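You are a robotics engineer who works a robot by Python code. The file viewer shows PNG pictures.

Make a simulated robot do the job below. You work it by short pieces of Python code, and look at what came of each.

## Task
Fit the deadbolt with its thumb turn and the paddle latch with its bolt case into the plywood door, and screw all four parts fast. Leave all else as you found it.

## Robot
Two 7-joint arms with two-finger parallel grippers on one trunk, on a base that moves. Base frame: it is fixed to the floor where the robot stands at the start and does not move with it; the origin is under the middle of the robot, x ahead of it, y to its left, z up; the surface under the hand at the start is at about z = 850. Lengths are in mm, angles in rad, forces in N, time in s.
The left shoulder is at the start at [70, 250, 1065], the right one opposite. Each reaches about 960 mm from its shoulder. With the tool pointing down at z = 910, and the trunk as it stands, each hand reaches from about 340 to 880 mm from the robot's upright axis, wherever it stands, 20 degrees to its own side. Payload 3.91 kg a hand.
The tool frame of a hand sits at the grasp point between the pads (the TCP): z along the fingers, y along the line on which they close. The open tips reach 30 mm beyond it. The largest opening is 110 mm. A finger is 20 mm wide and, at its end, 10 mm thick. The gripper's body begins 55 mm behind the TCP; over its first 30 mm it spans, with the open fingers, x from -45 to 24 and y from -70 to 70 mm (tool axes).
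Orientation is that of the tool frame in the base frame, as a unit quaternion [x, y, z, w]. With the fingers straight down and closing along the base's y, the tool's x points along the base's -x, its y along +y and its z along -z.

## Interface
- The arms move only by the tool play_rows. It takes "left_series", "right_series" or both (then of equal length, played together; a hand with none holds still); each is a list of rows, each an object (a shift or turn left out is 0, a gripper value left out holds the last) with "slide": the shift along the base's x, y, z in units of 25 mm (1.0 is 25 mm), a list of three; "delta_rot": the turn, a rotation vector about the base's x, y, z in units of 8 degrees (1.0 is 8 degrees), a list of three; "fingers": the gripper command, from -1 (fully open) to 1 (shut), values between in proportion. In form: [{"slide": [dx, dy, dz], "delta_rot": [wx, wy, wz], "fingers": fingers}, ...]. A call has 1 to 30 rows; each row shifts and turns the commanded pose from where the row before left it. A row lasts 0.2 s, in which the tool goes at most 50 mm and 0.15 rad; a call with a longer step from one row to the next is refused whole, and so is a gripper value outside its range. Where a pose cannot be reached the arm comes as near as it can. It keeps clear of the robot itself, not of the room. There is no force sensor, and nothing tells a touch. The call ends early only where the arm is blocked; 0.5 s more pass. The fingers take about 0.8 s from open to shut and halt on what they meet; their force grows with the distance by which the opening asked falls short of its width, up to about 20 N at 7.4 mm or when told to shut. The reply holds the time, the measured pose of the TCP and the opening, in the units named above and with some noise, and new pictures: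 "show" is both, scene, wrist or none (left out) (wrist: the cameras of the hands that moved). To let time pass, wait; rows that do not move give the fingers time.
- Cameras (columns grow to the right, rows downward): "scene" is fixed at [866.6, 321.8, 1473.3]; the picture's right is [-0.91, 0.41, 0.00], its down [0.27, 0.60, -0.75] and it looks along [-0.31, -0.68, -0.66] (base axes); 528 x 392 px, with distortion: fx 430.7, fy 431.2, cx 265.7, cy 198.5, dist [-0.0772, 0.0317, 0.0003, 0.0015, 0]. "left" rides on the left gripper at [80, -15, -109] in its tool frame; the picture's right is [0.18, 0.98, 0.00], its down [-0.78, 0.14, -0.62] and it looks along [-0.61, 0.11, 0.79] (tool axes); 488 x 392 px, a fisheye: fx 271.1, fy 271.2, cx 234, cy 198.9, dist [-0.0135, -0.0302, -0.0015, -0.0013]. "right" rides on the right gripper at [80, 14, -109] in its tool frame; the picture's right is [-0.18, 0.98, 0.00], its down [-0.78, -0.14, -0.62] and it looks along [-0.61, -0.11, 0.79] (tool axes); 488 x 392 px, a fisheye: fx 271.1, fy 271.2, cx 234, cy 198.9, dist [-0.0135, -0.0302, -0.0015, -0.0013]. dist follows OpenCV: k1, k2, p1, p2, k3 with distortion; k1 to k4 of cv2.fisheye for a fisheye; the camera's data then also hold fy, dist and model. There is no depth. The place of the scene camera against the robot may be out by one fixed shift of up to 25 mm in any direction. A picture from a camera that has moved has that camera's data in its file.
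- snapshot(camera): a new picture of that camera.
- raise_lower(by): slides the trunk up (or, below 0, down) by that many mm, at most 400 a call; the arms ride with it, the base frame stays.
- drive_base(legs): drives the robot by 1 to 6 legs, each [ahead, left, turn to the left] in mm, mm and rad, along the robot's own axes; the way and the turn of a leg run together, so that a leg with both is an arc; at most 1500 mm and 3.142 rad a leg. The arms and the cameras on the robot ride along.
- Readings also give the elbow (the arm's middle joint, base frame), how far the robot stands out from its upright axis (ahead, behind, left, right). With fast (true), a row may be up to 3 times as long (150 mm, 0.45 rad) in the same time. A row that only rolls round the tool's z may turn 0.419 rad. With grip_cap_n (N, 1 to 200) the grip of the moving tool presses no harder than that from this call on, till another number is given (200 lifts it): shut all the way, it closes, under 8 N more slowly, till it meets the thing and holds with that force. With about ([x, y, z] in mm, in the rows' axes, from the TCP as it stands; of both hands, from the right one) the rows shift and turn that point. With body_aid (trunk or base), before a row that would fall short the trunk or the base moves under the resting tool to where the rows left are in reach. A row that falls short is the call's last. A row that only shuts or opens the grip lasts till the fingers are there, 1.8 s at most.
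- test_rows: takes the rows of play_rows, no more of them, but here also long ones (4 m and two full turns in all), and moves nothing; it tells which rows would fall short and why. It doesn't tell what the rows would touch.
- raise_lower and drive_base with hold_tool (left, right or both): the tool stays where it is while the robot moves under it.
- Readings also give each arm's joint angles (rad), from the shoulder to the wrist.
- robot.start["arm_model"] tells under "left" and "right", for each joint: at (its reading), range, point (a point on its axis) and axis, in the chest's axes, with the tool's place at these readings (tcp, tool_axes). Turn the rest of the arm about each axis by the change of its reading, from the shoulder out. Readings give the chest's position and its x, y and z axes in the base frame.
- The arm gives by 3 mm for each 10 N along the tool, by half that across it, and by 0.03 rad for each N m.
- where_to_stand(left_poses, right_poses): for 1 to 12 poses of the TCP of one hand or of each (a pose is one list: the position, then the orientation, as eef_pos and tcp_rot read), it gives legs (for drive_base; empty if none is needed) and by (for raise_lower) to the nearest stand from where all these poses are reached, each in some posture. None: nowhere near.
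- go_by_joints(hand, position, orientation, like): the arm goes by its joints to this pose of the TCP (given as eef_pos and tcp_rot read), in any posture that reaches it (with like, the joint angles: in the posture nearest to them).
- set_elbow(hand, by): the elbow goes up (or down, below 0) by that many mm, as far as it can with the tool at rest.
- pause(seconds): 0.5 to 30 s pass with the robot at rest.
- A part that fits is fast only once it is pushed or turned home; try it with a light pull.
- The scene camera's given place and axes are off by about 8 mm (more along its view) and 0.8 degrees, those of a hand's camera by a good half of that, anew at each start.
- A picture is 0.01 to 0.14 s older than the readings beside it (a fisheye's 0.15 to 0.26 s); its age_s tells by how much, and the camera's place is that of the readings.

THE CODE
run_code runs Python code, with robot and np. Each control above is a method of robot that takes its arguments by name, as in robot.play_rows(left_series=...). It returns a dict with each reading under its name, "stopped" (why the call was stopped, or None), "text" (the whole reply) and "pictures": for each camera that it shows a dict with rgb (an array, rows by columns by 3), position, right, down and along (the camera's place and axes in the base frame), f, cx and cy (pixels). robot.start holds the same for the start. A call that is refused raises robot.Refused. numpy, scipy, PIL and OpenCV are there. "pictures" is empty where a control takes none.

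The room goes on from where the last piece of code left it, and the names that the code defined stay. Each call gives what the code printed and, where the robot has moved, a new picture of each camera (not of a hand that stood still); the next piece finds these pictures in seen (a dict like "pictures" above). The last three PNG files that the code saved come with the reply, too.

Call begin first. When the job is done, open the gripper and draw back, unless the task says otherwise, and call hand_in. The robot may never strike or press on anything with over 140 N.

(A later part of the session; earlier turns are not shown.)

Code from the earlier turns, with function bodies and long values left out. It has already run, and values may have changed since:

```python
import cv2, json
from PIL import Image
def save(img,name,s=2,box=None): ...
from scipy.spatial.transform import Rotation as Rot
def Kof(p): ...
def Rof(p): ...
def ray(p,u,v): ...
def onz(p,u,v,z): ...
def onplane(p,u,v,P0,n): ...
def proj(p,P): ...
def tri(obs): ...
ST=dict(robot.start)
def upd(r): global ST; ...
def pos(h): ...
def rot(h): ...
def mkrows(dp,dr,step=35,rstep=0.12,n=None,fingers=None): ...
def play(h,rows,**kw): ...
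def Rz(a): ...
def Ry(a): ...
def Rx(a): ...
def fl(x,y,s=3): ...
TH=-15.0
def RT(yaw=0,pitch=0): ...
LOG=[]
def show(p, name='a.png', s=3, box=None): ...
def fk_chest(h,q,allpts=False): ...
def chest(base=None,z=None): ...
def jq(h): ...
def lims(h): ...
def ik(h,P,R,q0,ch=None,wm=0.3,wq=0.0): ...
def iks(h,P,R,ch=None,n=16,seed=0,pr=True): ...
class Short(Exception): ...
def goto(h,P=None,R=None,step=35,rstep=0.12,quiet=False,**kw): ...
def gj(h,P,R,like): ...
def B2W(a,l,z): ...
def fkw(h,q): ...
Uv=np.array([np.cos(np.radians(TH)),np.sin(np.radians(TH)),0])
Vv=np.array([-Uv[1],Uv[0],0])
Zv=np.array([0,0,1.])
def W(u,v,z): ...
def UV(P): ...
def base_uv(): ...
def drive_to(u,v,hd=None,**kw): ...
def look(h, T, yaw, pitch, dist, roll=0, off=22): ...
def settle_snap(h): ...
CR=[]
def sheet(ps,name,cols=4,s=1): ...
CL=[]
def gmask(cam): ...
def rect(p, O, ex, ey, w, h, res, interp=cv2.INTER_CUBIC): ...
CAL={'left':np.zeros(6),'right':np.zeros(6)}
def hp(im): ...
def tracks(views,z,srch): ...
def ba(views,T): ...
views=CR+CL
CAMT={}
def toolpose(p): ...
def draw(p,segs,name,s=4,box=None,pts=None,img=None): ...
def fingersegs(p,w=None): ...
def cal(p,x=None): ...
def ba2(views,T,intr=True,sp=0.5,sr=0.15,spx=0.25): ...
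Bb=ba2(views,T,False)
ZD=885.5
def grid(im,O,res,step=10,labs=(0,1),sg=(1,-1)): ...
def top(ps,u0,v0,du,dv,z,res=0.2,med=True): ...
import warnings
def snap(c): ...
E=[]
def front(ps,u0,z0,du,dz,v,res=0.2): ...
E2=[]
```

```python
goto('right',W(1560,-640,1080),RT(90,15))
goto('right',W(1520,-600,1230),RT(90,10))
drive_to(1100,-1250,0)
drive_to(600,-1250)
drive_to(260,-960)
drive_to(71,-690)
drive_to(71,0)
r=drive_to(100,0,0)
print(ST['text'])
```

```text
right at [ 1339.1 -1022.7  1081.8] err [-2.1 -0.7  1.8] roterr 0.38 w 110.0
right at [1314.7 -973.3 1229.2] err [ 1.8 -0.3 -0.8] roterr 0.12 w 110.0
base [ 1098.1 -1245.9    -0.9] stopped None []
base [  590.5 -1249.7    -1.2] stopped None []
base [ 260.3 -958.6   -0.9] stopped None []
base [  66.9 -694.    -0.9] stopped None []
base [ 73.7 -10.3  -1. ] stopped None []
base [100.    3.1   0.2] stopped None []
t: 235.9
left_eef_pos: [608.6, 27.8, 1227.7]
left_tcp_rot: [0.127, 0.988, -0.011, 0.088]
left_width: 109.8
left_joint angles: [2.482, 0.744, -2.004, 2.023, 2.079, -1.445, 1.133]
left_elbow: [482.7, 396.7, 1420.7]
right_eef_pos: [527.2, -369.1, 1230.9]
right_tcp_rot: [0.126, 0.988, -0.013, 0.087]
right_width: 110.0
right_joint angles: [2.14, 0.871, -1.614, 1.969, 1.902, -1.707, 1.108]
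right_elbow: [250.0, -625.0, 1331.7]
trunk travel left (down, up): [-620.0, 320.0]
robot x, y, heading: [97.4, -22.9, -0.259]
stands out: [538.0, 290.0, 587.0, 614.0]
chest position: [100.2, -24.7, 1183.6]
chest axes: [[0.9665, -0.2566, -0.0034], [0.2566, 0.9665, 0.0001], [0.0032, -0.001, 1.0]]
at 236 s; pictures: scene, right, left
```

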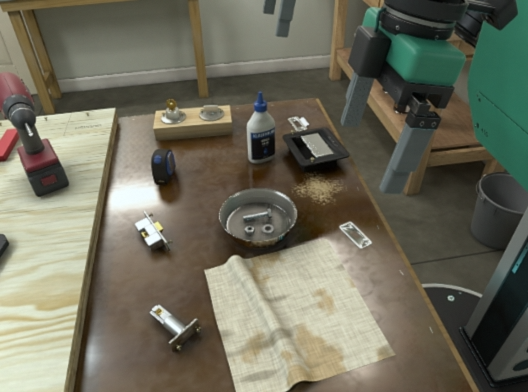

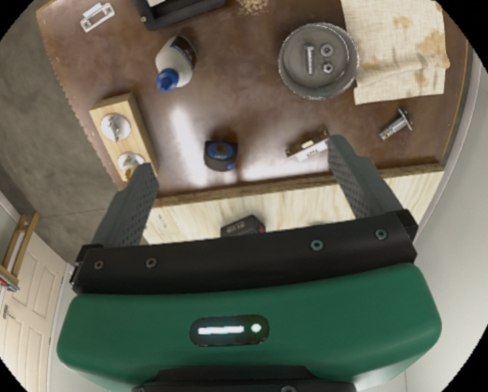

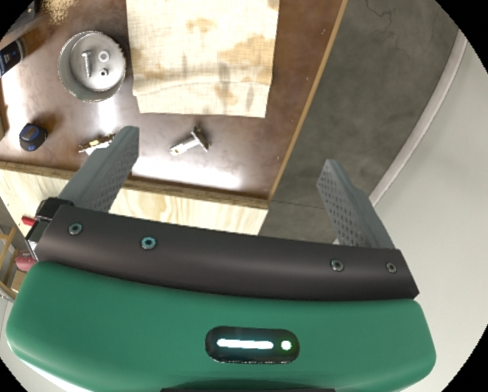

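```python
T=W(838,137,862)
goto('left',W(800,137,1050),RT(-55,0))
DB=[]
for yaw,pitch,dist,off in [(-55,-25,205,25),(-55,15,200,25),(30,10,205,25)]:
    P,R=look('left',T,yaw,pitch,dist,0,off); print(UV(P))
    try: goto('left',P,R)
    except Short: pass
    DB.append(settle_snap('left'))
Image.fromarray(np.hstack([top([DB[0]],780,190,120,120,z,0.2) for z in(875,862)])).save('a.png')
Image.fromarray(np.vstack([draw(cal(p),[],None,5,(130,180,370,320)) for p in DB[1:]])).save('b.png')
```

```text
left at [ 806.   -74.8 1049.7] err [-2.2 -0.1 -0.3] roterr 0.12 w 109.8
[865.5 123.9 934.4]
left at [ 869.1 -105.9  936.6] err [ 1.1 -1.6  2.2] roterr 0.18 w 109.8
[837.1 164.5 930.6]
left at [852.8 -55.2 930.2] err [ 1.7  2.5 -0.4] roterr 0.20 w 109.8
[813.3 140.1 936.5]
left at [823.2 -75.4 936.3] err [ 1.4 -0.2 -0.2] roterr 0.14 w 109.8
at 246 s; pictures: scene, left, a.png, b.png
```

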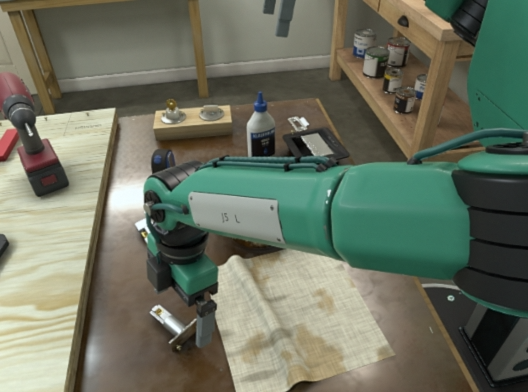

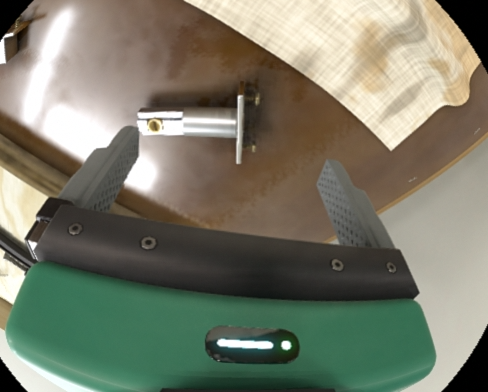

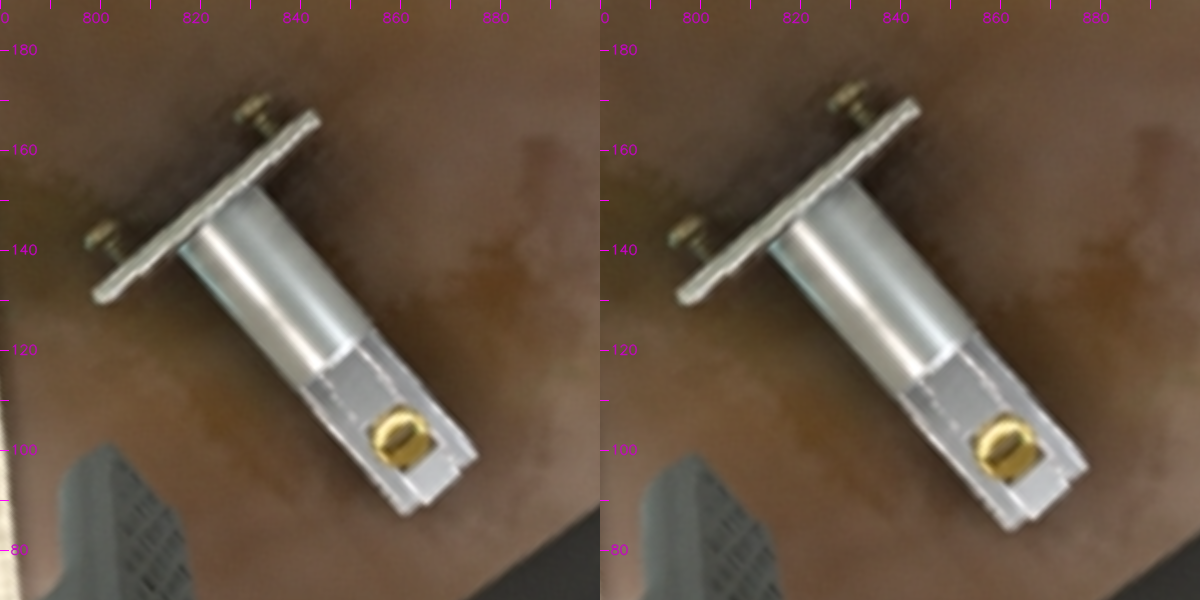

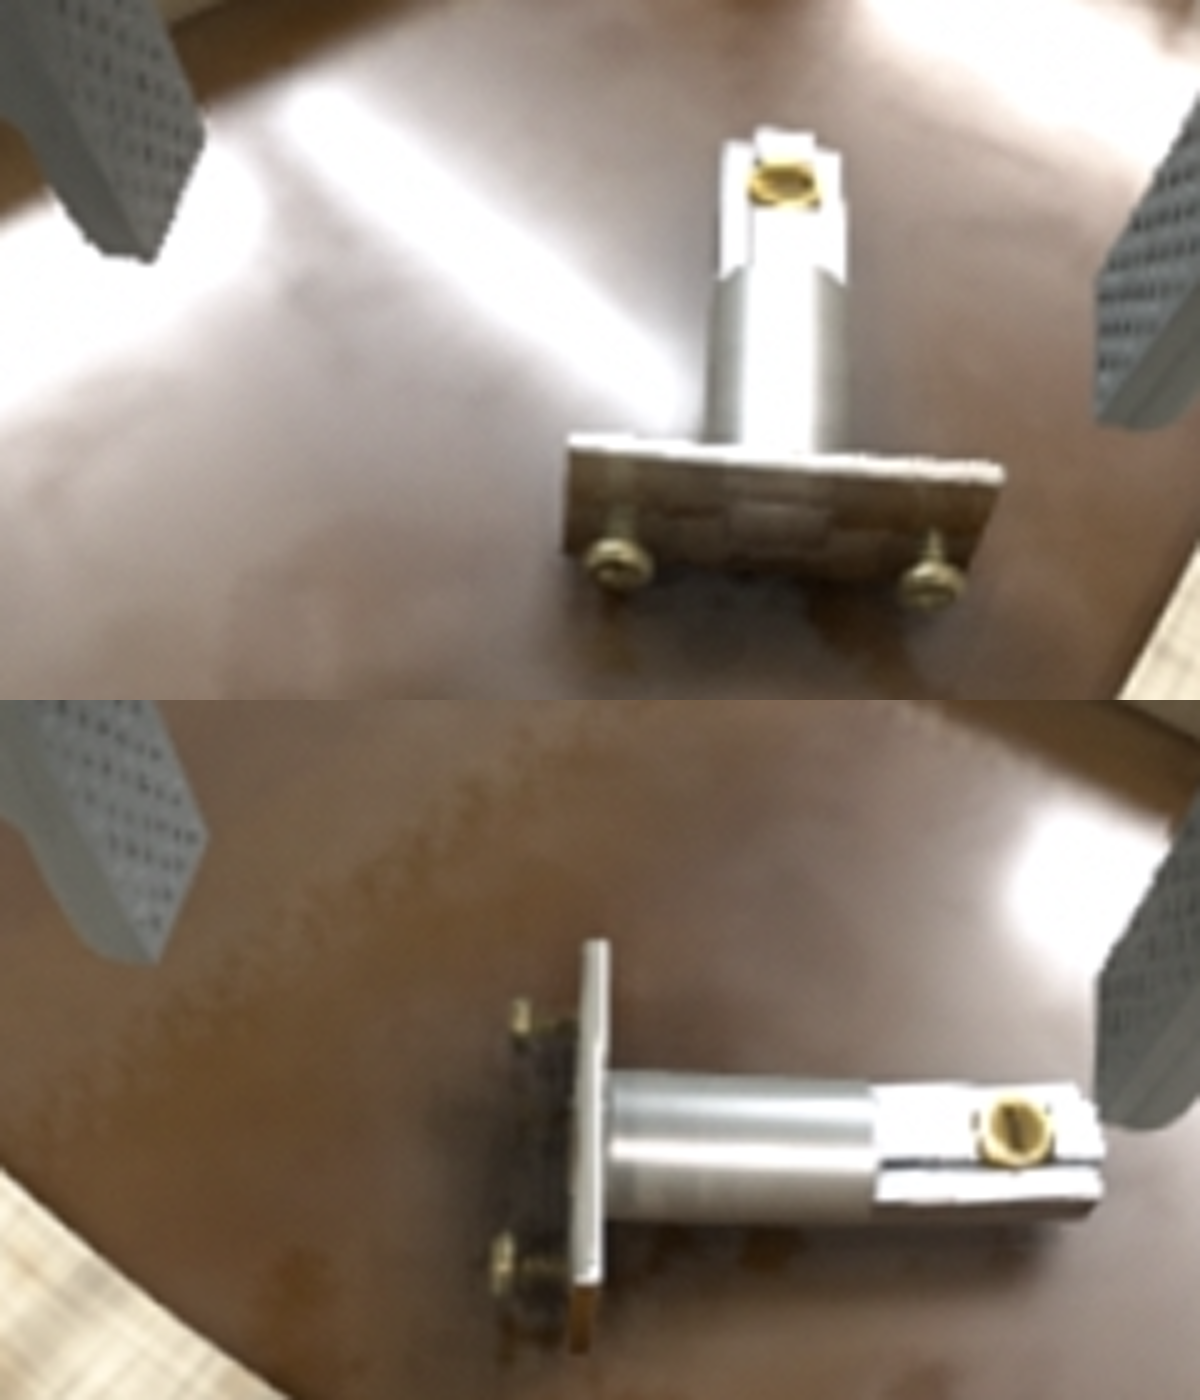

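```python
def px(p,x,y,s,box=(0,0)):
    u=(x+.5)/s-.5+box[0]; v=(y+.5)/s-.5+box[1]
    if p['cam']!='scene': u,v=487-u,391-v
    return (cal(p),u,v)
def tpx(p,u,v,z):
    return (cal(p),*proj(cal(p),W(u,v,z)))
bx=(130,180)
for n,o in dict(
  farend=[tpx(DB[0],843.3,166.8,875),px(DB[1],569,441,5,bx),px(DB[2],597,240,5,bx)],
  nearend=[tpx(DB[0],799.5,130.3,875),px(DB[1],1003,473,5,bx),px(DB[2],588,583,5,bx)],
  hub=[tpx(DB[0],860,102.3,875),px(DB[1],786,183,5,bx),px(DB[2],1017,430,5,bx)],
  s1=[tpx(DB[0],830.5,168.5,875),px(DB[1],618,563,5,bx),px(DB[2],520,322,5,bx)],
  s2=[tpx(DB[0],800.3,142.8,875),px(DB[1],932,586,5,bx),px(DB[2],502,565,5,bx)]).items():
    X,e=tri(o); print(n,UV(X),e)
print(UV(onplane(*px(DB[2],578,653,5,bx),W(799.5,130.3,860),W(np.cos(.695),np.sin(.695),0))))
```

```text
farend [843.1 167.2 873.8] [[0.0, -0.4], [0.1, 0.1], [-0.3, -0.2]]
nearend [799.3 130.6 874.3] [[0.3, -0.3], [0.0, 0.2], [-0.2, -0.3]]
hub [860.6 101.2 866.5] [[0.2, -0.2], [-0.1, 0.0], [-0.2, -0.1]]
s1 [829.6 170.8 863.4] [[0.1, -0.2], [-0.1, 0.0], [-0.2, -0.1]]
s2 [797.7 144.  863.3] [[0.7, -0.5], [-0.5, 0.2], [-0.5, -0.4]]
[798.5 131.4 851.4]
at 246 s; pictures: none, as the robot has not moved
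```

```python
def trot(h):
    return rot(h)
def fing(w): return float(np.clip(1-2*w/110,-1,1))
def grip(h,val,**kw):
    r=upd(robot.play_rows(**{h+'_series':[{'fingers':val}]},**kw)); 
    upd(robot.pause(seconds=0.5)); print(h,'width',ST[h+'_width']); return r
yawD=-50.1; dD=W(np.cos(np.radians(yawD)),np.sin(np.radians(yawD)),0)
PG=W(821.2,148.9,882)-4*dD
goto('left',PG+[0,0,60],RT(yawD,0))
grip('left',fing(76))
for i in range(4): goto('left',PG+[0,0,35],RT(yawD,0))
p=settle_snap('left'); print(pos('left')-PG)
```

```text
left at [827.8 -66.2 941.9] err [-2.3 -1.1 -0.1] roterr 0.16 w 109.8
left width 76.0
left at [829.7 -65.3 918.3] err [-0.4 -0.2  1.3] roterr 0.26 w 76.0
left at [830.2 -64.7 916.5] err [ 0.1  0.4 -0.5] roterr 0.50 w 76.0
left at [831.7 -65.1 917.5] err [ 1.6 -0.   0.5] roterr 0.40 w 76.0
left at [828.1 -65.2 916. ] err [-2.  -0.1 -1. ] roterr 0.16 w 76.0
[-1.8  0.1 34.1]
at 254 s; pictures: scene, left
```

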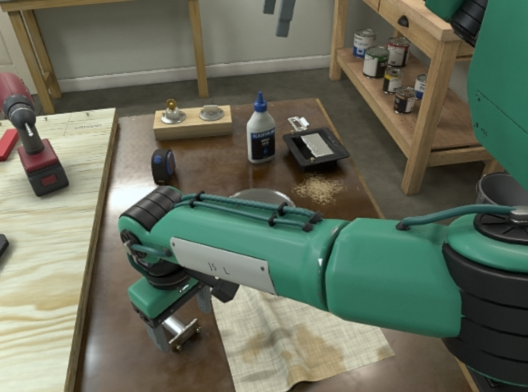

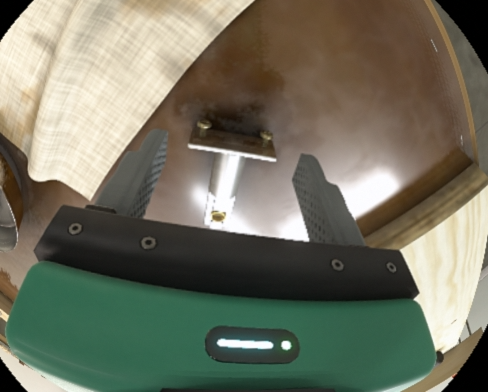

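```python
def step(h,dp,dr=(0,0,0),n=1,**kw):
    p0=pos(h); R0=rot(h); q0=jq(h); t0=ST['t']
    r=play(h,mkrows(dp,dr,n=n),**kw)
    print('cmd',np.round(dp,2).tolist(),'got',np.round(pos(h)-p0,1).tolist(),'rot',np.round(np.degrees((rot(h)*R0.inv()).as_rotvec()),2).tolist(),'dq',np.round((jq(h)-q0)*1000).astype(int).tolist(),'dt %.1f'%(ST['t']-t0))
for d in [(0,0,0),(0,0,0),(1,0,0),(1,0,0),(1,0,0),(-1,0,0),(-1,0,0),(-1,0,0),(0,1,0),(0,1,0),(0,-1,0),(0,-1,0),(0,0,1),(0,0,1),(0,0,-1),(0,0,-1),(.3,0,0),(.3,0,0),(.3,0,0),(0,0,0)]:
    step('left',d)
```

```text
cmd [0, 0, 0] got [0.0, 0.0, 0.0] rot [0.0, 0.0, 0.0] dq [0, 0, 0, 0, 0, 0, 0] dt 0.3
cmd [0, 0, 0] got [0.0, 0.0, 0.0] rot [0.0, 0.0, 0.0] dq [0, 0, 0, 0, 0, 0, 0] dt 0.3
cmd [1, 0, 0] got [0.8, 0.2, -0.1] rot [0.0, 0.0, 0.0] dq [9, -5, -15, -5, 16, 7, -6] dt 0.7
cmd [1, 0, 0] got [1.9, 0.6, 0.6] rot [0.0, 0.0, 0.0] dq [0, 0, 0, -1, 0, -1, -3] dt 0.3
cmd [1, 0, 0] got [1.2, -1.2, -1.3] rot [0.0, 0.0, 0.0] dq [-4, -1, 1, -7, 0, 0, -4] dt 0.4
cmd [-1, 0, 0] got [-1.0, 1.5, 0.0] rot [0.0, 0.0, -0.16] dq [2, 1, 0, 5, -2, 1, 4] dt 0.6
cmd [-1, 0, 0] got [-1.0, -1.0, 0.4] rot [0.0, 0.0, 0.0] dq [2, 2, 0, 3, 0, -1, 2] dt 0.5
cmd [-1, 0, 0] got [-1.0, 1.7, 0.3] rot [-0.0, -0.0, 0.16] dq [0, 3, 0, 7, -1, 1, 3] dt 0.7
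cmd [0, 1, 0] got [0.4, -0.4, 0.8] rot [0.0, 0.0, 0.0] dq [0, 0, 0, -2, 0, -1, -2] dt 0.4
cmd [0, 1, 0] got [0.0, 1.8, -0.9] rot [0.0, 0.0, 0.0] dq [0, 4, 0, 2, 0, 1, 0] dt 0.6
cmd [0, -1, 0] got [-0.2, -1.6, -0.9] rot [0.0, 0.0, 0.0] dq [-2, -4, 0, -2, -2, 0, 2] dt 0.5
cmd [0, -1, 0] got [0.1, 0.0, 0.4] rot [0.0, 0.0, 0.0] dq [0, 0, 2, 0, 0, 0, -2] dt 0.3
cmd [0, 0, 1] got [-0.1, -1.2, 2.0] rot [0.0, 0.0, 0.0] dq [2, -1, 2, -1, 2, -3, 2] dt 0.6
cmd [0, 0, 1] got [-0.3, -1.0, 0.3] rot [0.0, 0.0, -0.16] dq [2, 1, 0, 5, 0, 0, 2] dt 0.4
cmd [0, 0, -1] got [-0.5, 0.8, -1.9] rot [-0.0, -0.0, 0.16] dq [-2, -1, 0, -2, -2, 0, 0] dt 0.6
cmd [0, 0, -1] got [0.8, -0.3, -0.5] rot [0.0, 0.0, -0.16] dq [-2, 0, 0, -2, 0, 2, -2] dt 0.6
cmd [0.3, 0.0, 0.0] got [0.1, 0.1, 0.0] rot [-0.0, -0.0, 0.16] dq [0, 1, 0, 0, -2, 0, 0] dt 0.3
cmd [0.3, 0.0, 0.0] got [0.0, 0.0, 0.1] rot [0.0, 0.0, 0.0] dq [0, 0, 0, 0, 0, 0, 0] dt 0.3
cmd [0.3, 0.0, 0.0] got [0.5, 0.8, 1.9] rot [0.0, 0.0, 0.0] dq [0, -1, 0, 0, 2, -2, 0] dt 0.4
cmd [0, 0, 0] got [0.0, 0.0, 0.0] rot [0.0, 0.0, 0.0] dq [0, 0, 0, -1, 0, 0, 0] dt 0.3
at 263 s; pictures: scene
```

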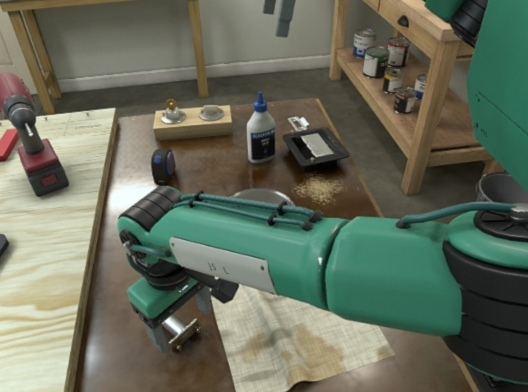

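```python
def hubpix(p):
    c=cal(p); im,_,_=rect(c,W(785,185,863.3),Uv,-Vv,300,300,0.2); return cv2.cvtColor(im,cv2.COLOR_RGB2GRAY).astype(np.float32)
ref=None
for i in range(8):
    play('left',mkrows((2*(-1)**i,0,0),(0,0,0),n=1)); p=settle_snap('left'); g=hubpix(p)
    if ref is None: ref=g
    sh=cv2.phaseCorrelate(cv2.GaussianBlur(ref,(0,0),2),cv2.GaussianBlur(g,(0,0),2),cv2.createHanningWindow((300,300),cv2.CV_32F))[0]
    c=cv2.matchTemplate(g,ref[30:-30,30:-30],cv2.TM_CCOEFF_NORMED); l=cv2.minMaxLoc(c)[3]
    print(pos('left')-PG,jq('left').tolist(),(np.array(l)-30)*0.2)
```

```text
[ 1.4  1.6 34.9] [1.689, 0.377, -2.004, 1.206, 1.817, -1.248, -0.11] [0. 0.]
[-0.6  0.9 34.3] [1.691, 0.38, -2.005, 1.215, 1.815, -1.248, -0.105] [-0.6  0. ]
[ 1.9  0.3 33.6] [1.688, 0.377, -2.002, 1.204, 1.817, -1.25, -0.112] [-0.6 -1.8]
[-0.4 -0.1 35.1] [1.689, 0.379, -2.004, 1.213, 1.815, -1.248, -0.105] [0.4 0. ]
[ 1.3  0.4 35.9] [1.688, 0.377, -2.002, 1.206, 1.815, -1.25, -0.108] [-0.8 -0.4]
[ 0.5  1.  34.3] [1.689, 0.38, -2.002, 1.215, 1.813, -1.25, -0.103] [-0.2 -0.2]
[ 0.9  0.8 36. ] [1.688, 0.379, -2.0, 1.208, 1.813, -1.25, -0.108] [0.2 0.6]
[ 0.2  0.1 35.5] [1.688, 0.38, -2.0, 1.213, 1.813, -1.25, -0.105] [1.2 0.4]
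at 271 s; pictures: scene
```

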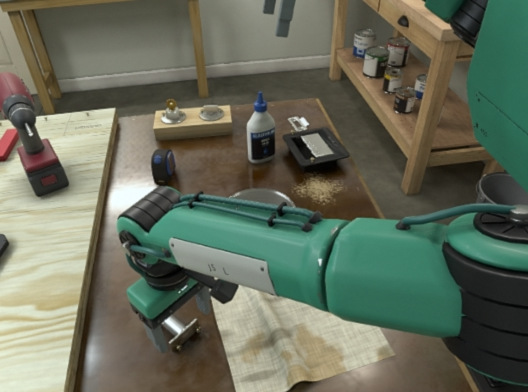

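```python
ps=LOG[-8:]
base=cal(ps[0])
def G(p):
    q=dict(base); q['rgb']=p['rgb']; im,_,_=rect(q,W(785,185,863.3),Uv,-Vv,600,600,0.1); return cv2.cvtColor(im,cv2.COLOR_RGB2GRAY).astype(np.float32)
ref=G(ps[0])
for p in ps:
    c=cv2.matchTemplate(G(p),ref[60:-60,60:-60],cv2.TM_CCOEFF_NORMED); l=(np.array(cv2.minMaxLoc(c)[3])-60)*0.1
    P,T_=fk_chest('left',p['q']); c_,C_=chest()
    print(-W(l[0],-l[1],0), p['tp']-ps[0]['tp'], toolpose(p)[0]-toolpose(ps[0])[0], C_@(P-fk_chest('left',ps[0]['q'])[0]))
```

```text
[-0. -0. -0.] [0. 0. 0.] [0. 0. 0.] [0. 0. 0.]
[-1.7  0.6 -0. ] [-2.  -0.7 -0.6] [-2.4  0.8  0.4] [-1.9  0.6  0.2]
[ 0.2  0.  -0. ] [ 0.5 -1.3 -1.3] [ 0.3  1.9 -0.2] [0.3 0.1 0.2]
[-1.8 -0.3 -0. ] [-1.8 -1.7  0.2] [-2.  -0.   1.2] [-1.9  0.1 -0.6]
[-0.3 -0.6 -0. ] [-0.1 -1.2  1. ] [-1.1  0.2  0.3] [-0.1 -0.1  0. ]
[-1.8  0.1 -0. ] [-0.9 -0.6 -0.6] [-2.3  0.7  0.8] [-2.3  0.2 -0.1]
[-0.7  0.1 -0. ] [-0.5 -0.8  1.1] [-1.  -0.5  0.5] [-0.1  0.3  0.5]
[-1.5  0.1 -0. ] [-1.2 -1.5  0.6] [-0.7 -0.4  0.5] [-1.8 -0.   0.1]
at 271 s; pictures: none, as the robot has not moved
```

```python
EST={}
def sync(h):
    EST[h]=dict(P=pos(h),R=rot(h),v=0.5,vr=0.02)
def eP(h): return EST[h]['P'].copy()
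def eR(h): return EST[h]['R']
def rowsum(h,rows):
    e=EST[h]; d=0;a=0
    for r in rows:
        s=np.array(r.get('slide',[0,0,0]))*25; w=np.array(r.get('delta_rot',[0,0,0]))*np.radians(8)
        e['P']=e['P']+s; e['R']=Rot.from_rotvec(w)*e['R']; d+=np.linalg.norm(s); a+=np.linalg.norm(w)
    e['v']+=(0.004*d)**2+(0.8*a)**2+0.01; e['vr']+=(0.001*d)**2+(0.3*a)**2+0.002
    return d+100*a
def fuse(h):
    e=EST[h]; k=e['v']/(e['v']+0.4); e['P']=e['P']+k*(pos(h)-e['P']); e['v']*=1-k
    k=e['vr']/(e['vr']+0.015); e['R']=Rot.from_rotvec(k*(rot(h)*e['R'].inv()).as_rotvec())*e['R']; e['vr']*=1-k
def run(h,rows,free=True,**kw):
    for i in range(0,len(rows),30):
        r=upd(robot.play_rows(**{h+'_series':rows[i:i+30]},**kw))
        if r['stopped'] or 'out of reach' in r['text']:
            print('STOP',r['stopped'],[l for l in r['text'].split('\n') if 'reach' in l or 'block' in l or 'stop' in l or 'back' in l]); sync(h); raise Short()
        m=rowsum(h,rows[i:i+30])
        if free and m>0.7: fuse(h)
    return r
def goto(h,P=None,R=None,step=35,rstep=0.12,quiet=False,free=True,n=None,**kw):
    dp=np.zeros(3) if P is None else np.array(P,float)-eP(h)
    dr=np.zeros(3) if R is None else (R*eR(h).inv()).as_rotvec()
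    r=run(h,mkrows(dp,dr,step,rstep,n),free,**kw)
    if not quiet: print(h,'est',UV(eP(h)),'read-est',UV(pos(h)-eP(h)),'rot %.2f'%np.degrees((rot(h)*eR(h).inv()).magnitude()),'w',ST[h+'_width'])
    return r
def mv(h,du=0,dv=0,dz=0,**kw): return goto(h,eP(h)+W(du,dv,dz),**kw)
_drive_to=drive_to
def drive_to(*a,**k):
    try: return _drive_to(*a,**k)
    finally: sync('left'); sync('right')
_gj=gj
def gj(h,*a):
    r=_gj(h,*a); sync(h); return r
def trunk(by,**k):
    r=upd(robot.raise_lower(by=by,**k)); sync('left'); sync('right'); return r
_snap=snap
def snap(c):
    p=_snap(c)
    if c!='scene': p['eP']=eP(c); p['eR']=eR(c)
    return p
def withpose(p,P,R):
    # raw picture with the camera pose taken from a given tool pose
    tt,Rr=CAMT[p['cam']]; q=dict(p); q['position']=P+R.apply(tt); q['right'],q['down'],q['along']=(R*Rr).as_matrix().T; return q
def fused(p):
    P,R=toolpose(p); return withpose(p,0.7*p['eP']+0.3*P,Rot.from_rotvec(0.5*(R*p['eR'].inv()).as_rotvec())*p['eR'])
sync('left'); sync('right'); EST['left']['P']=PG+[-0.35,0.6,34.9]; EST['left']['v']=0.1
goto('left',PG+[0,0,12],RT(yawD,0),step=10)
p=fused(settle_snap('left'))
def DBmodel(O,R):
    # origin: centre of plate's back face; x insertion, y along plate, z up
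    b=lambda x,y,z:[[x,-y,-z],[x,y,-z],[x,y,z],[x,-y,z],[x,-y,-z]]
    t=np.linspace(0,2*np.pi,17)
    S=[b(0,28.5,12),b(-3,28.5,12)]+[np.c_[0*t-11.5,s*20.8+4*np.cos(t),4*np.sin(t)] for s in(1,-1)]+[np.c_[60+6*np.cos(t),6*np.sin(t),0*t+6.5]]
    return [O+R.apply(np.array(s,float)) for s in S]
draw(cal(p),DBmodel(W(821.2,148.9,862.3)+1.5*dD,Rz(TH+yawD))+[(s,(0,255,255)) for s in fingersegs(p)],'a.png',6,(130,160,360,300));
```

```text
left est [818.8 151.8 893.7] read-est [ 0.6 -0.6 -0.9] rot 0.27 w 76.0
at 273 s; pictures: scene, left, a.png
```

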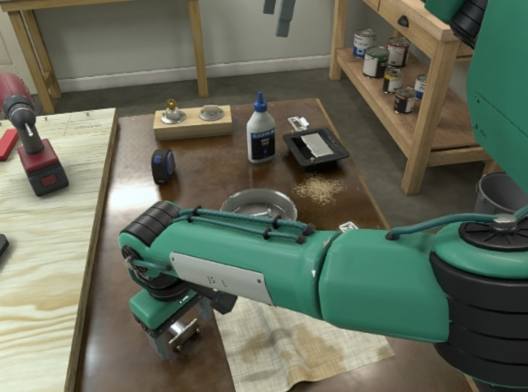

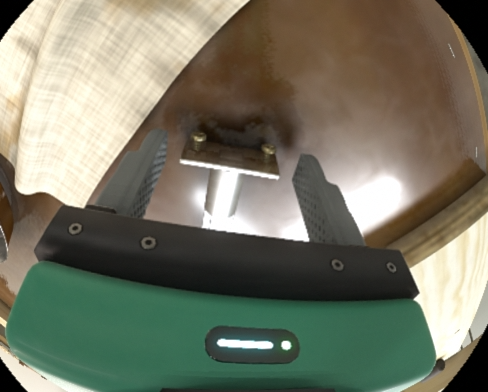

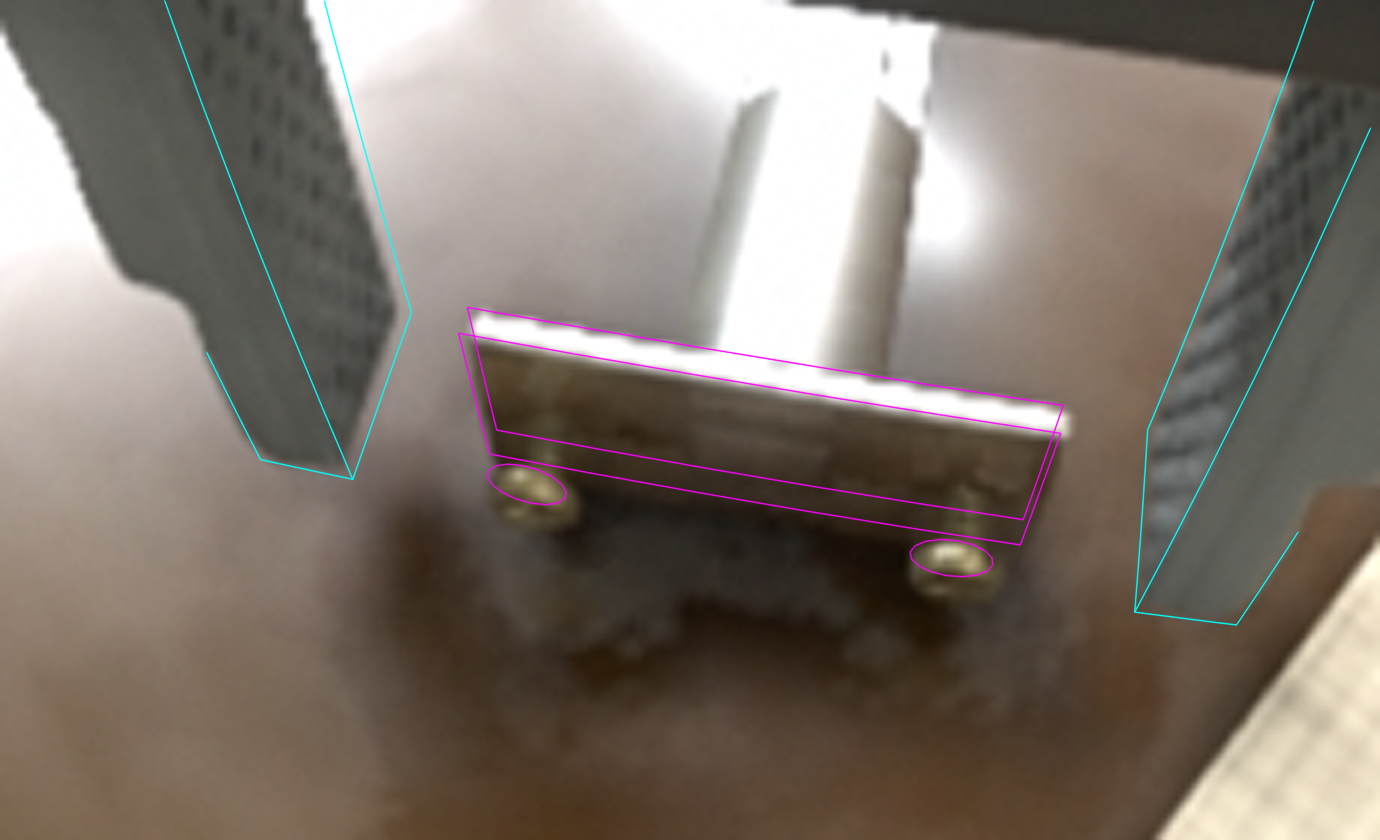

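```python
goto('left',PG+eR('left').apply([0,-0.6,0])+[0,0,0.5],step=5)
grip('left',1)
pA=settle_snap('left'); Rgrip=eR('left'); Pgrip=eP('left')
mv('left',dz=60,step=12)
pB=settle_snap('left')
Image.fromarray(np.vstack([draw(cal(p),[],None,5,(130,140,360,290)) for p in (pA,pB)])).save('a.png')
```

```text
left est [818.2 151.9 882.5] read-est [ 0.   1.3 -0. ] rot 0.14 w 76.0
left width 56.7
left est [818.7 152.2 942.3] read-est [ 1.3  0.7 -0.7] rot 0.11 w 0.0
at 278 s; pictures: scene, left, a.png
```

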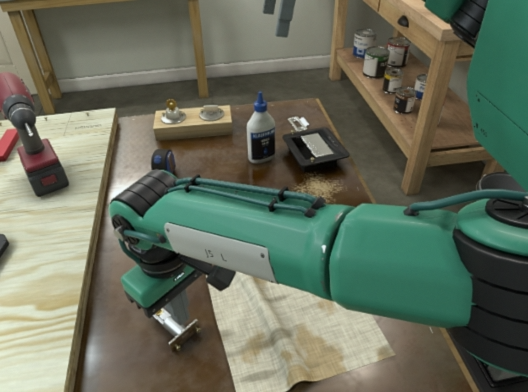

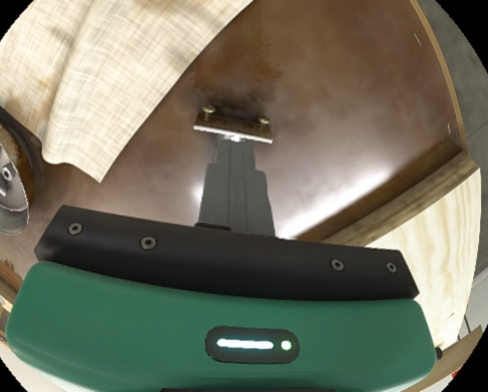

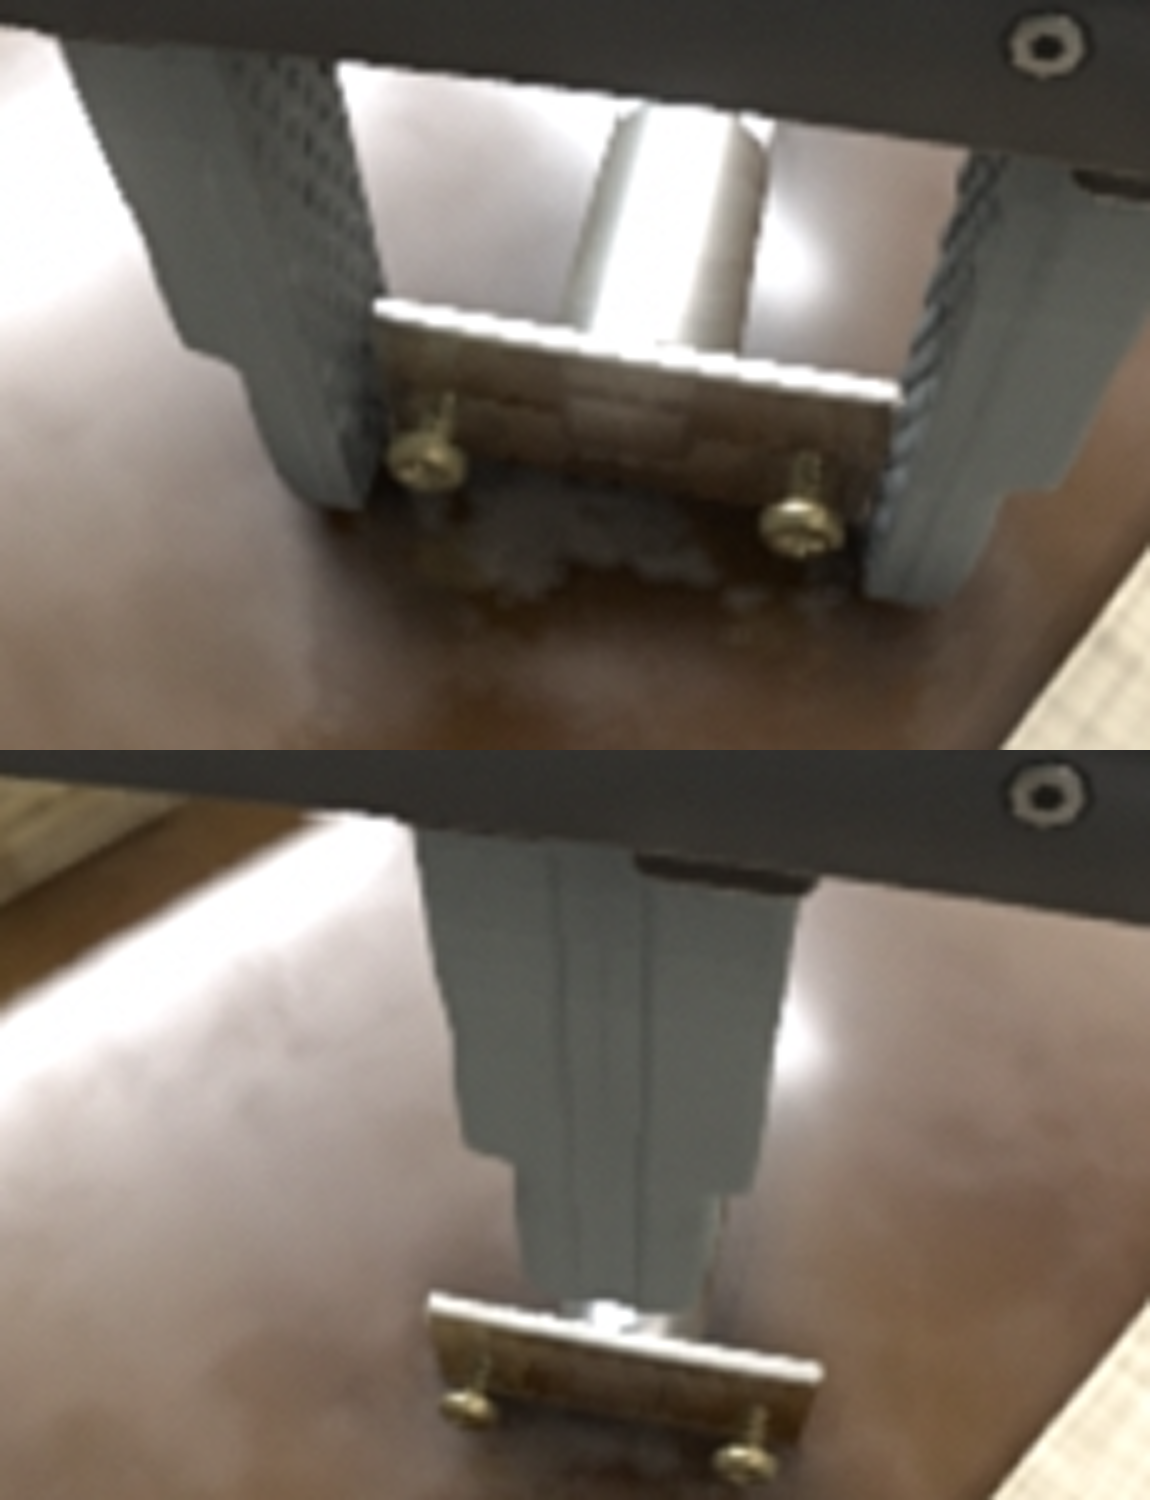

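```python
grip('left',-1)
T=W(838,137,862)
P,R=look('left',T,-50,-25,205,0,25); goto('left',P,R); p=fused(settle_snap('left'))
Image.fromarray(np.hstack([top([DB[0]],780,190,120,120,874,0.2),top([p],780,190,120,120,874,0.2)])).save('a.png')
```

```text
left width 109.4
left est [867.3 126.7 934.4] read-est [1.2 0.4 0.1] rot 0.20 w 109.4
at 283 s; pictures: scene, left, a.png
```

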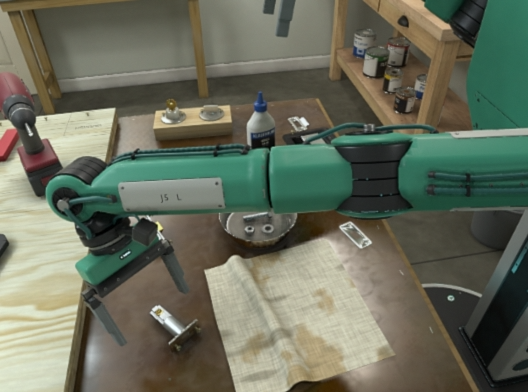

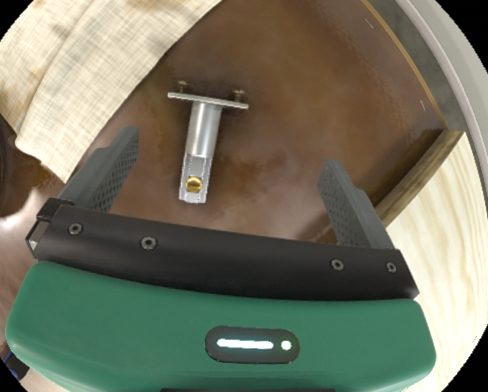

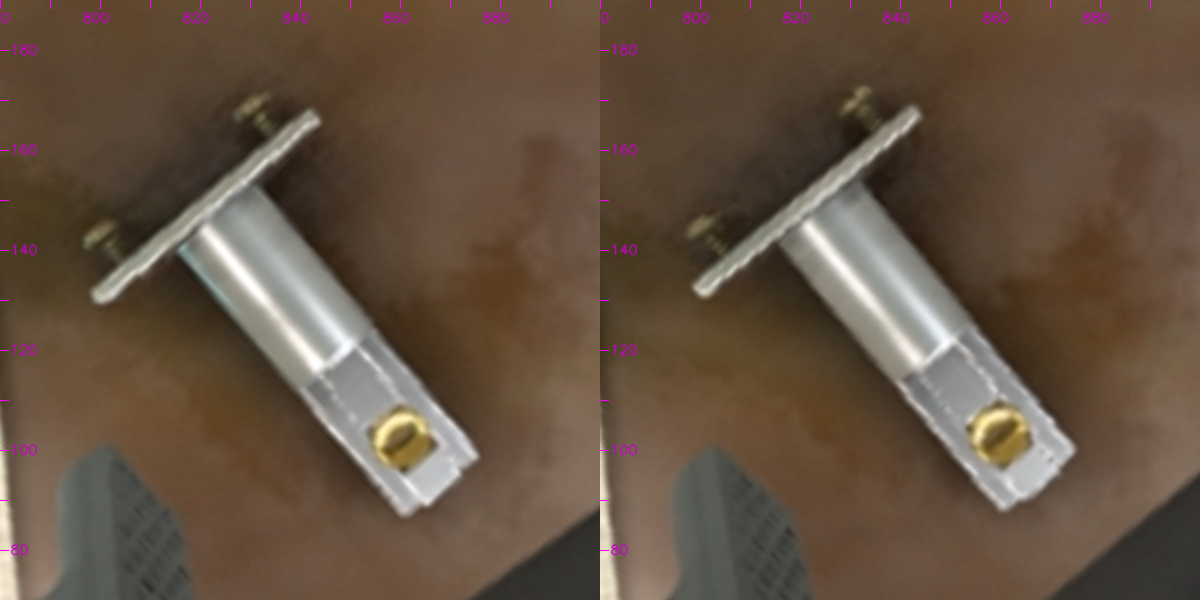

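```python
yawD=-50.8; dD=W(np.cos(np.radians(yawD)),np.sin(np.radians(yawD)),0)
PG=W(821.8,149.6,882)+15*dD
goto('left',PG+[0,0,50],RT(yawD,0))
grip('left',fing(42))
goto('left',PG+[0,0,15],step=10)
goto('left',PG,step=5)
p0=settle_snap('left')
grip('left',1)
pA=settle_snap('left')
mv('left',dz=6,step=2)
pB=settle_snap('left'); print(ST['left_width'])
Image.fromarray(np.vstack([draw(cal(p),[],None,5,(130,170,360,270)) for p in (p0,pA,pB)])).save('a.png')
```

```text
left est [830.8 138.2 931.9] read-est [-0.6  0.3 -0.1] rot 0.04 w 109.4
left width 42.4
left est [831.2 137.6 897.1] read-est [-0.2 -0.7  0.1] rot 0.08 w 42.4
left est [831.1 138.1 881.8] read-est [-0.4  0.3 -0.5] rot 0.05 w 42.4
left width 20.4
left est [831.3 138.1 887.5] read-est [ 0.5 -0.1 -0.9] rot 0.29 w 20.4
20.4
at 293 s; pictures: scene, left, a.png
```

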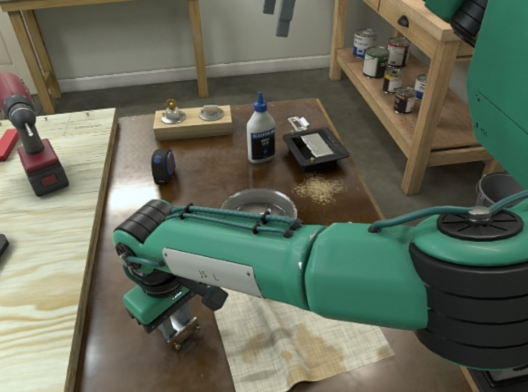

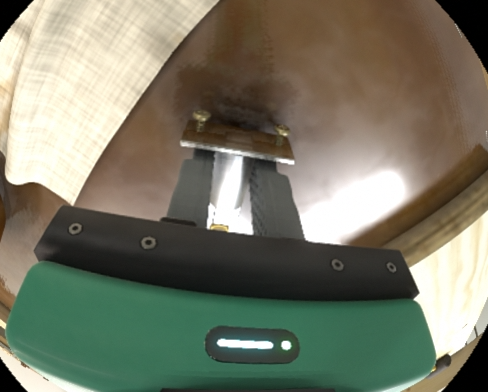

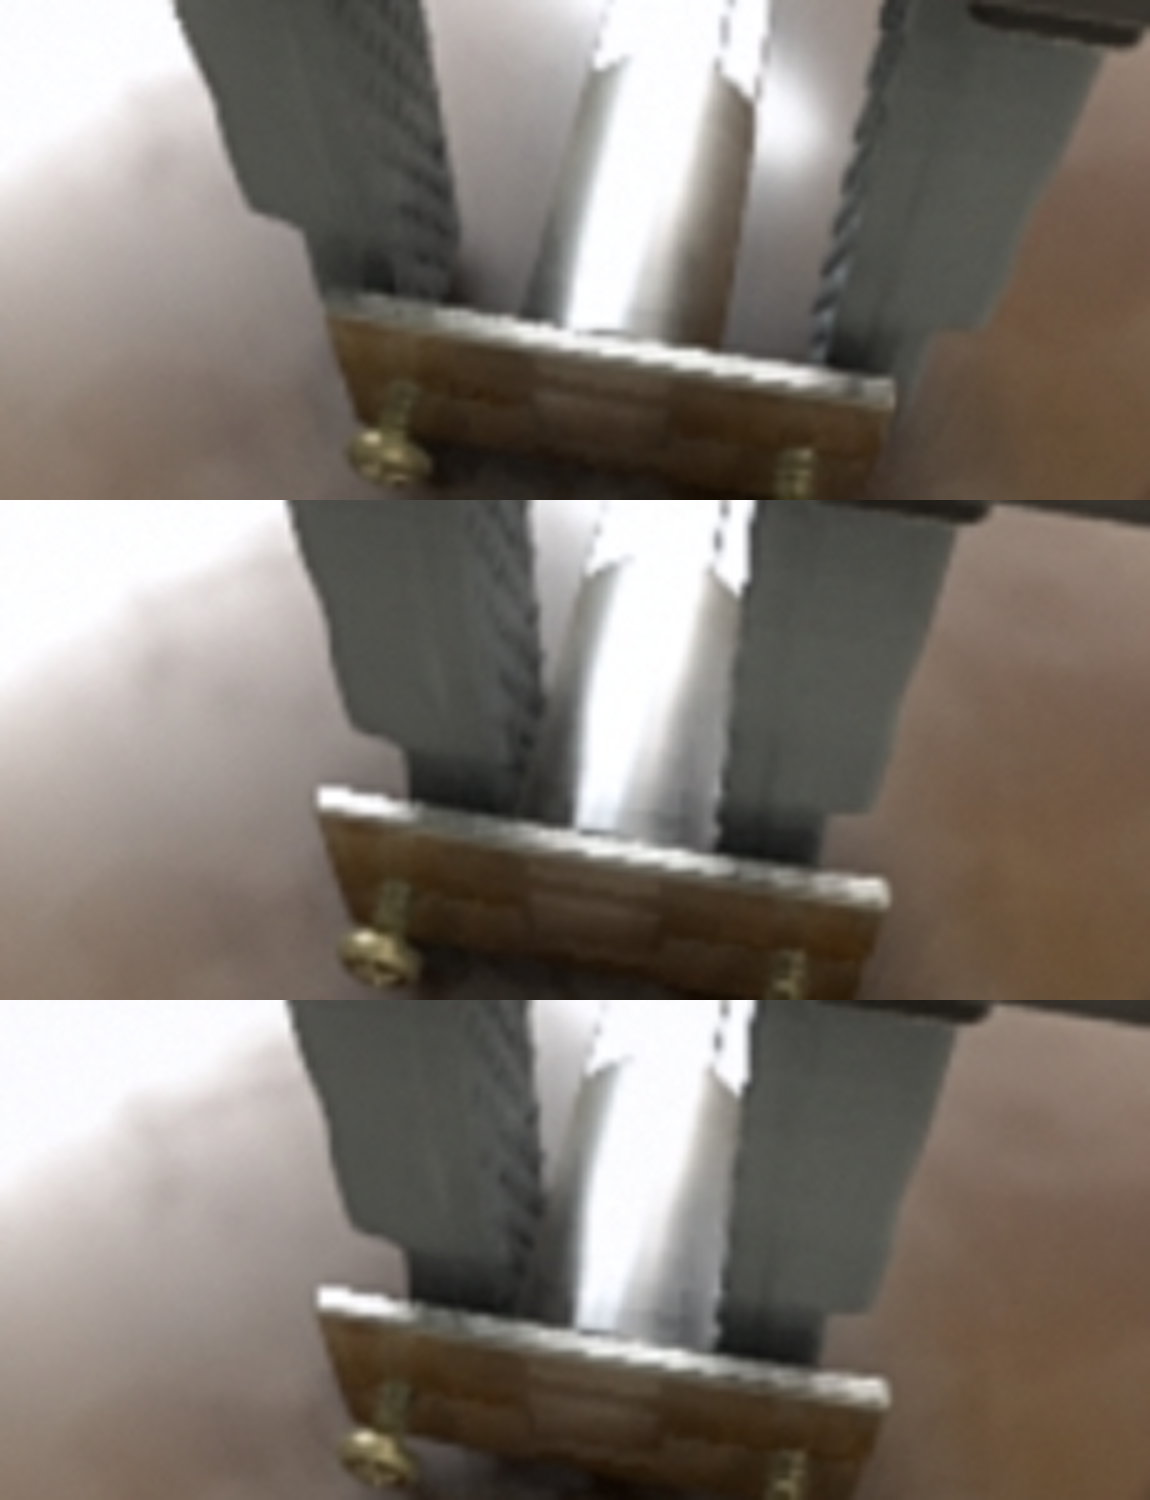

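```python
mv('left',dz=20,step=5); print(ST['left_width'])
mv('left',dz=100,step=20)
goto('left',W(700,230,1100),RT(-20,0),step=25,rstep=0.08)
pC=settle_snap('left'); print(np.abs(pC['rgb'][115:165,180:295].astype(int)-pA['rgb'][115:165,180:295]).mean())
T=W(880,-89,862)
goto('right',W(800,-110,1080),RT(22,0))
BC=[]
for yaw,pitch,dist,off in [(22,-22,215,25),(22,15,200,25),(-60,5,220,25)]:
    P,R=look('right',T,yaw,pitch,dist,0,off); print(UV(P))
    try: goto('right',P,R)
    except Short: pass
    BC.append(fused(settle_snap('right')))
Image.fromarray(top([BC[0]],820,-20,130,140,873,0.15)).save('a.png')
Image.fromarray(np.vstack([draw(cal(p),[],None,5,(130,180,370,320)) for p in BC[1:]])).save('b.png')
```

```text
left est [831.2 138.3 907.4] read-est [-0.2  0.7 -0.6] rot 0.19 w 20.4
20.4
left est [ 830.9  137.7 1007.5] read-est [-0.5 -0.9  0.3] rot 0.09 w 20.4
left est [ 699.2  229.2 1101.9] read-est [-0.3 -0.4  0.9] rot 0.03 w 20.4
50.85617391304348
right est [ 801.2 -106.6 1081.4] read-est [0.3 0.7 0.3] rot 0.02 w 110.0
[905.7 -93.7 945.7]
STOP None ['right hand out of reach, approached as far as the arm can: row 4 (row 4: the arm is stretched; short by 12.0 mm and 0.035 rad)']
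[ 863.9 -110.6  930.6]
right est [ 862.8 -112.   931.1] read-est [-0.6 -0.8  0.2] rot 0.10 w 110.0
[857.5 -78.  950.9]
right est [856.6 -78.4 952.3] read-est [-0.2 -0.1  0.4] rot 0.02 w 110.0
at 310 s; pictures: scene, right, left, a.png, b.png
```

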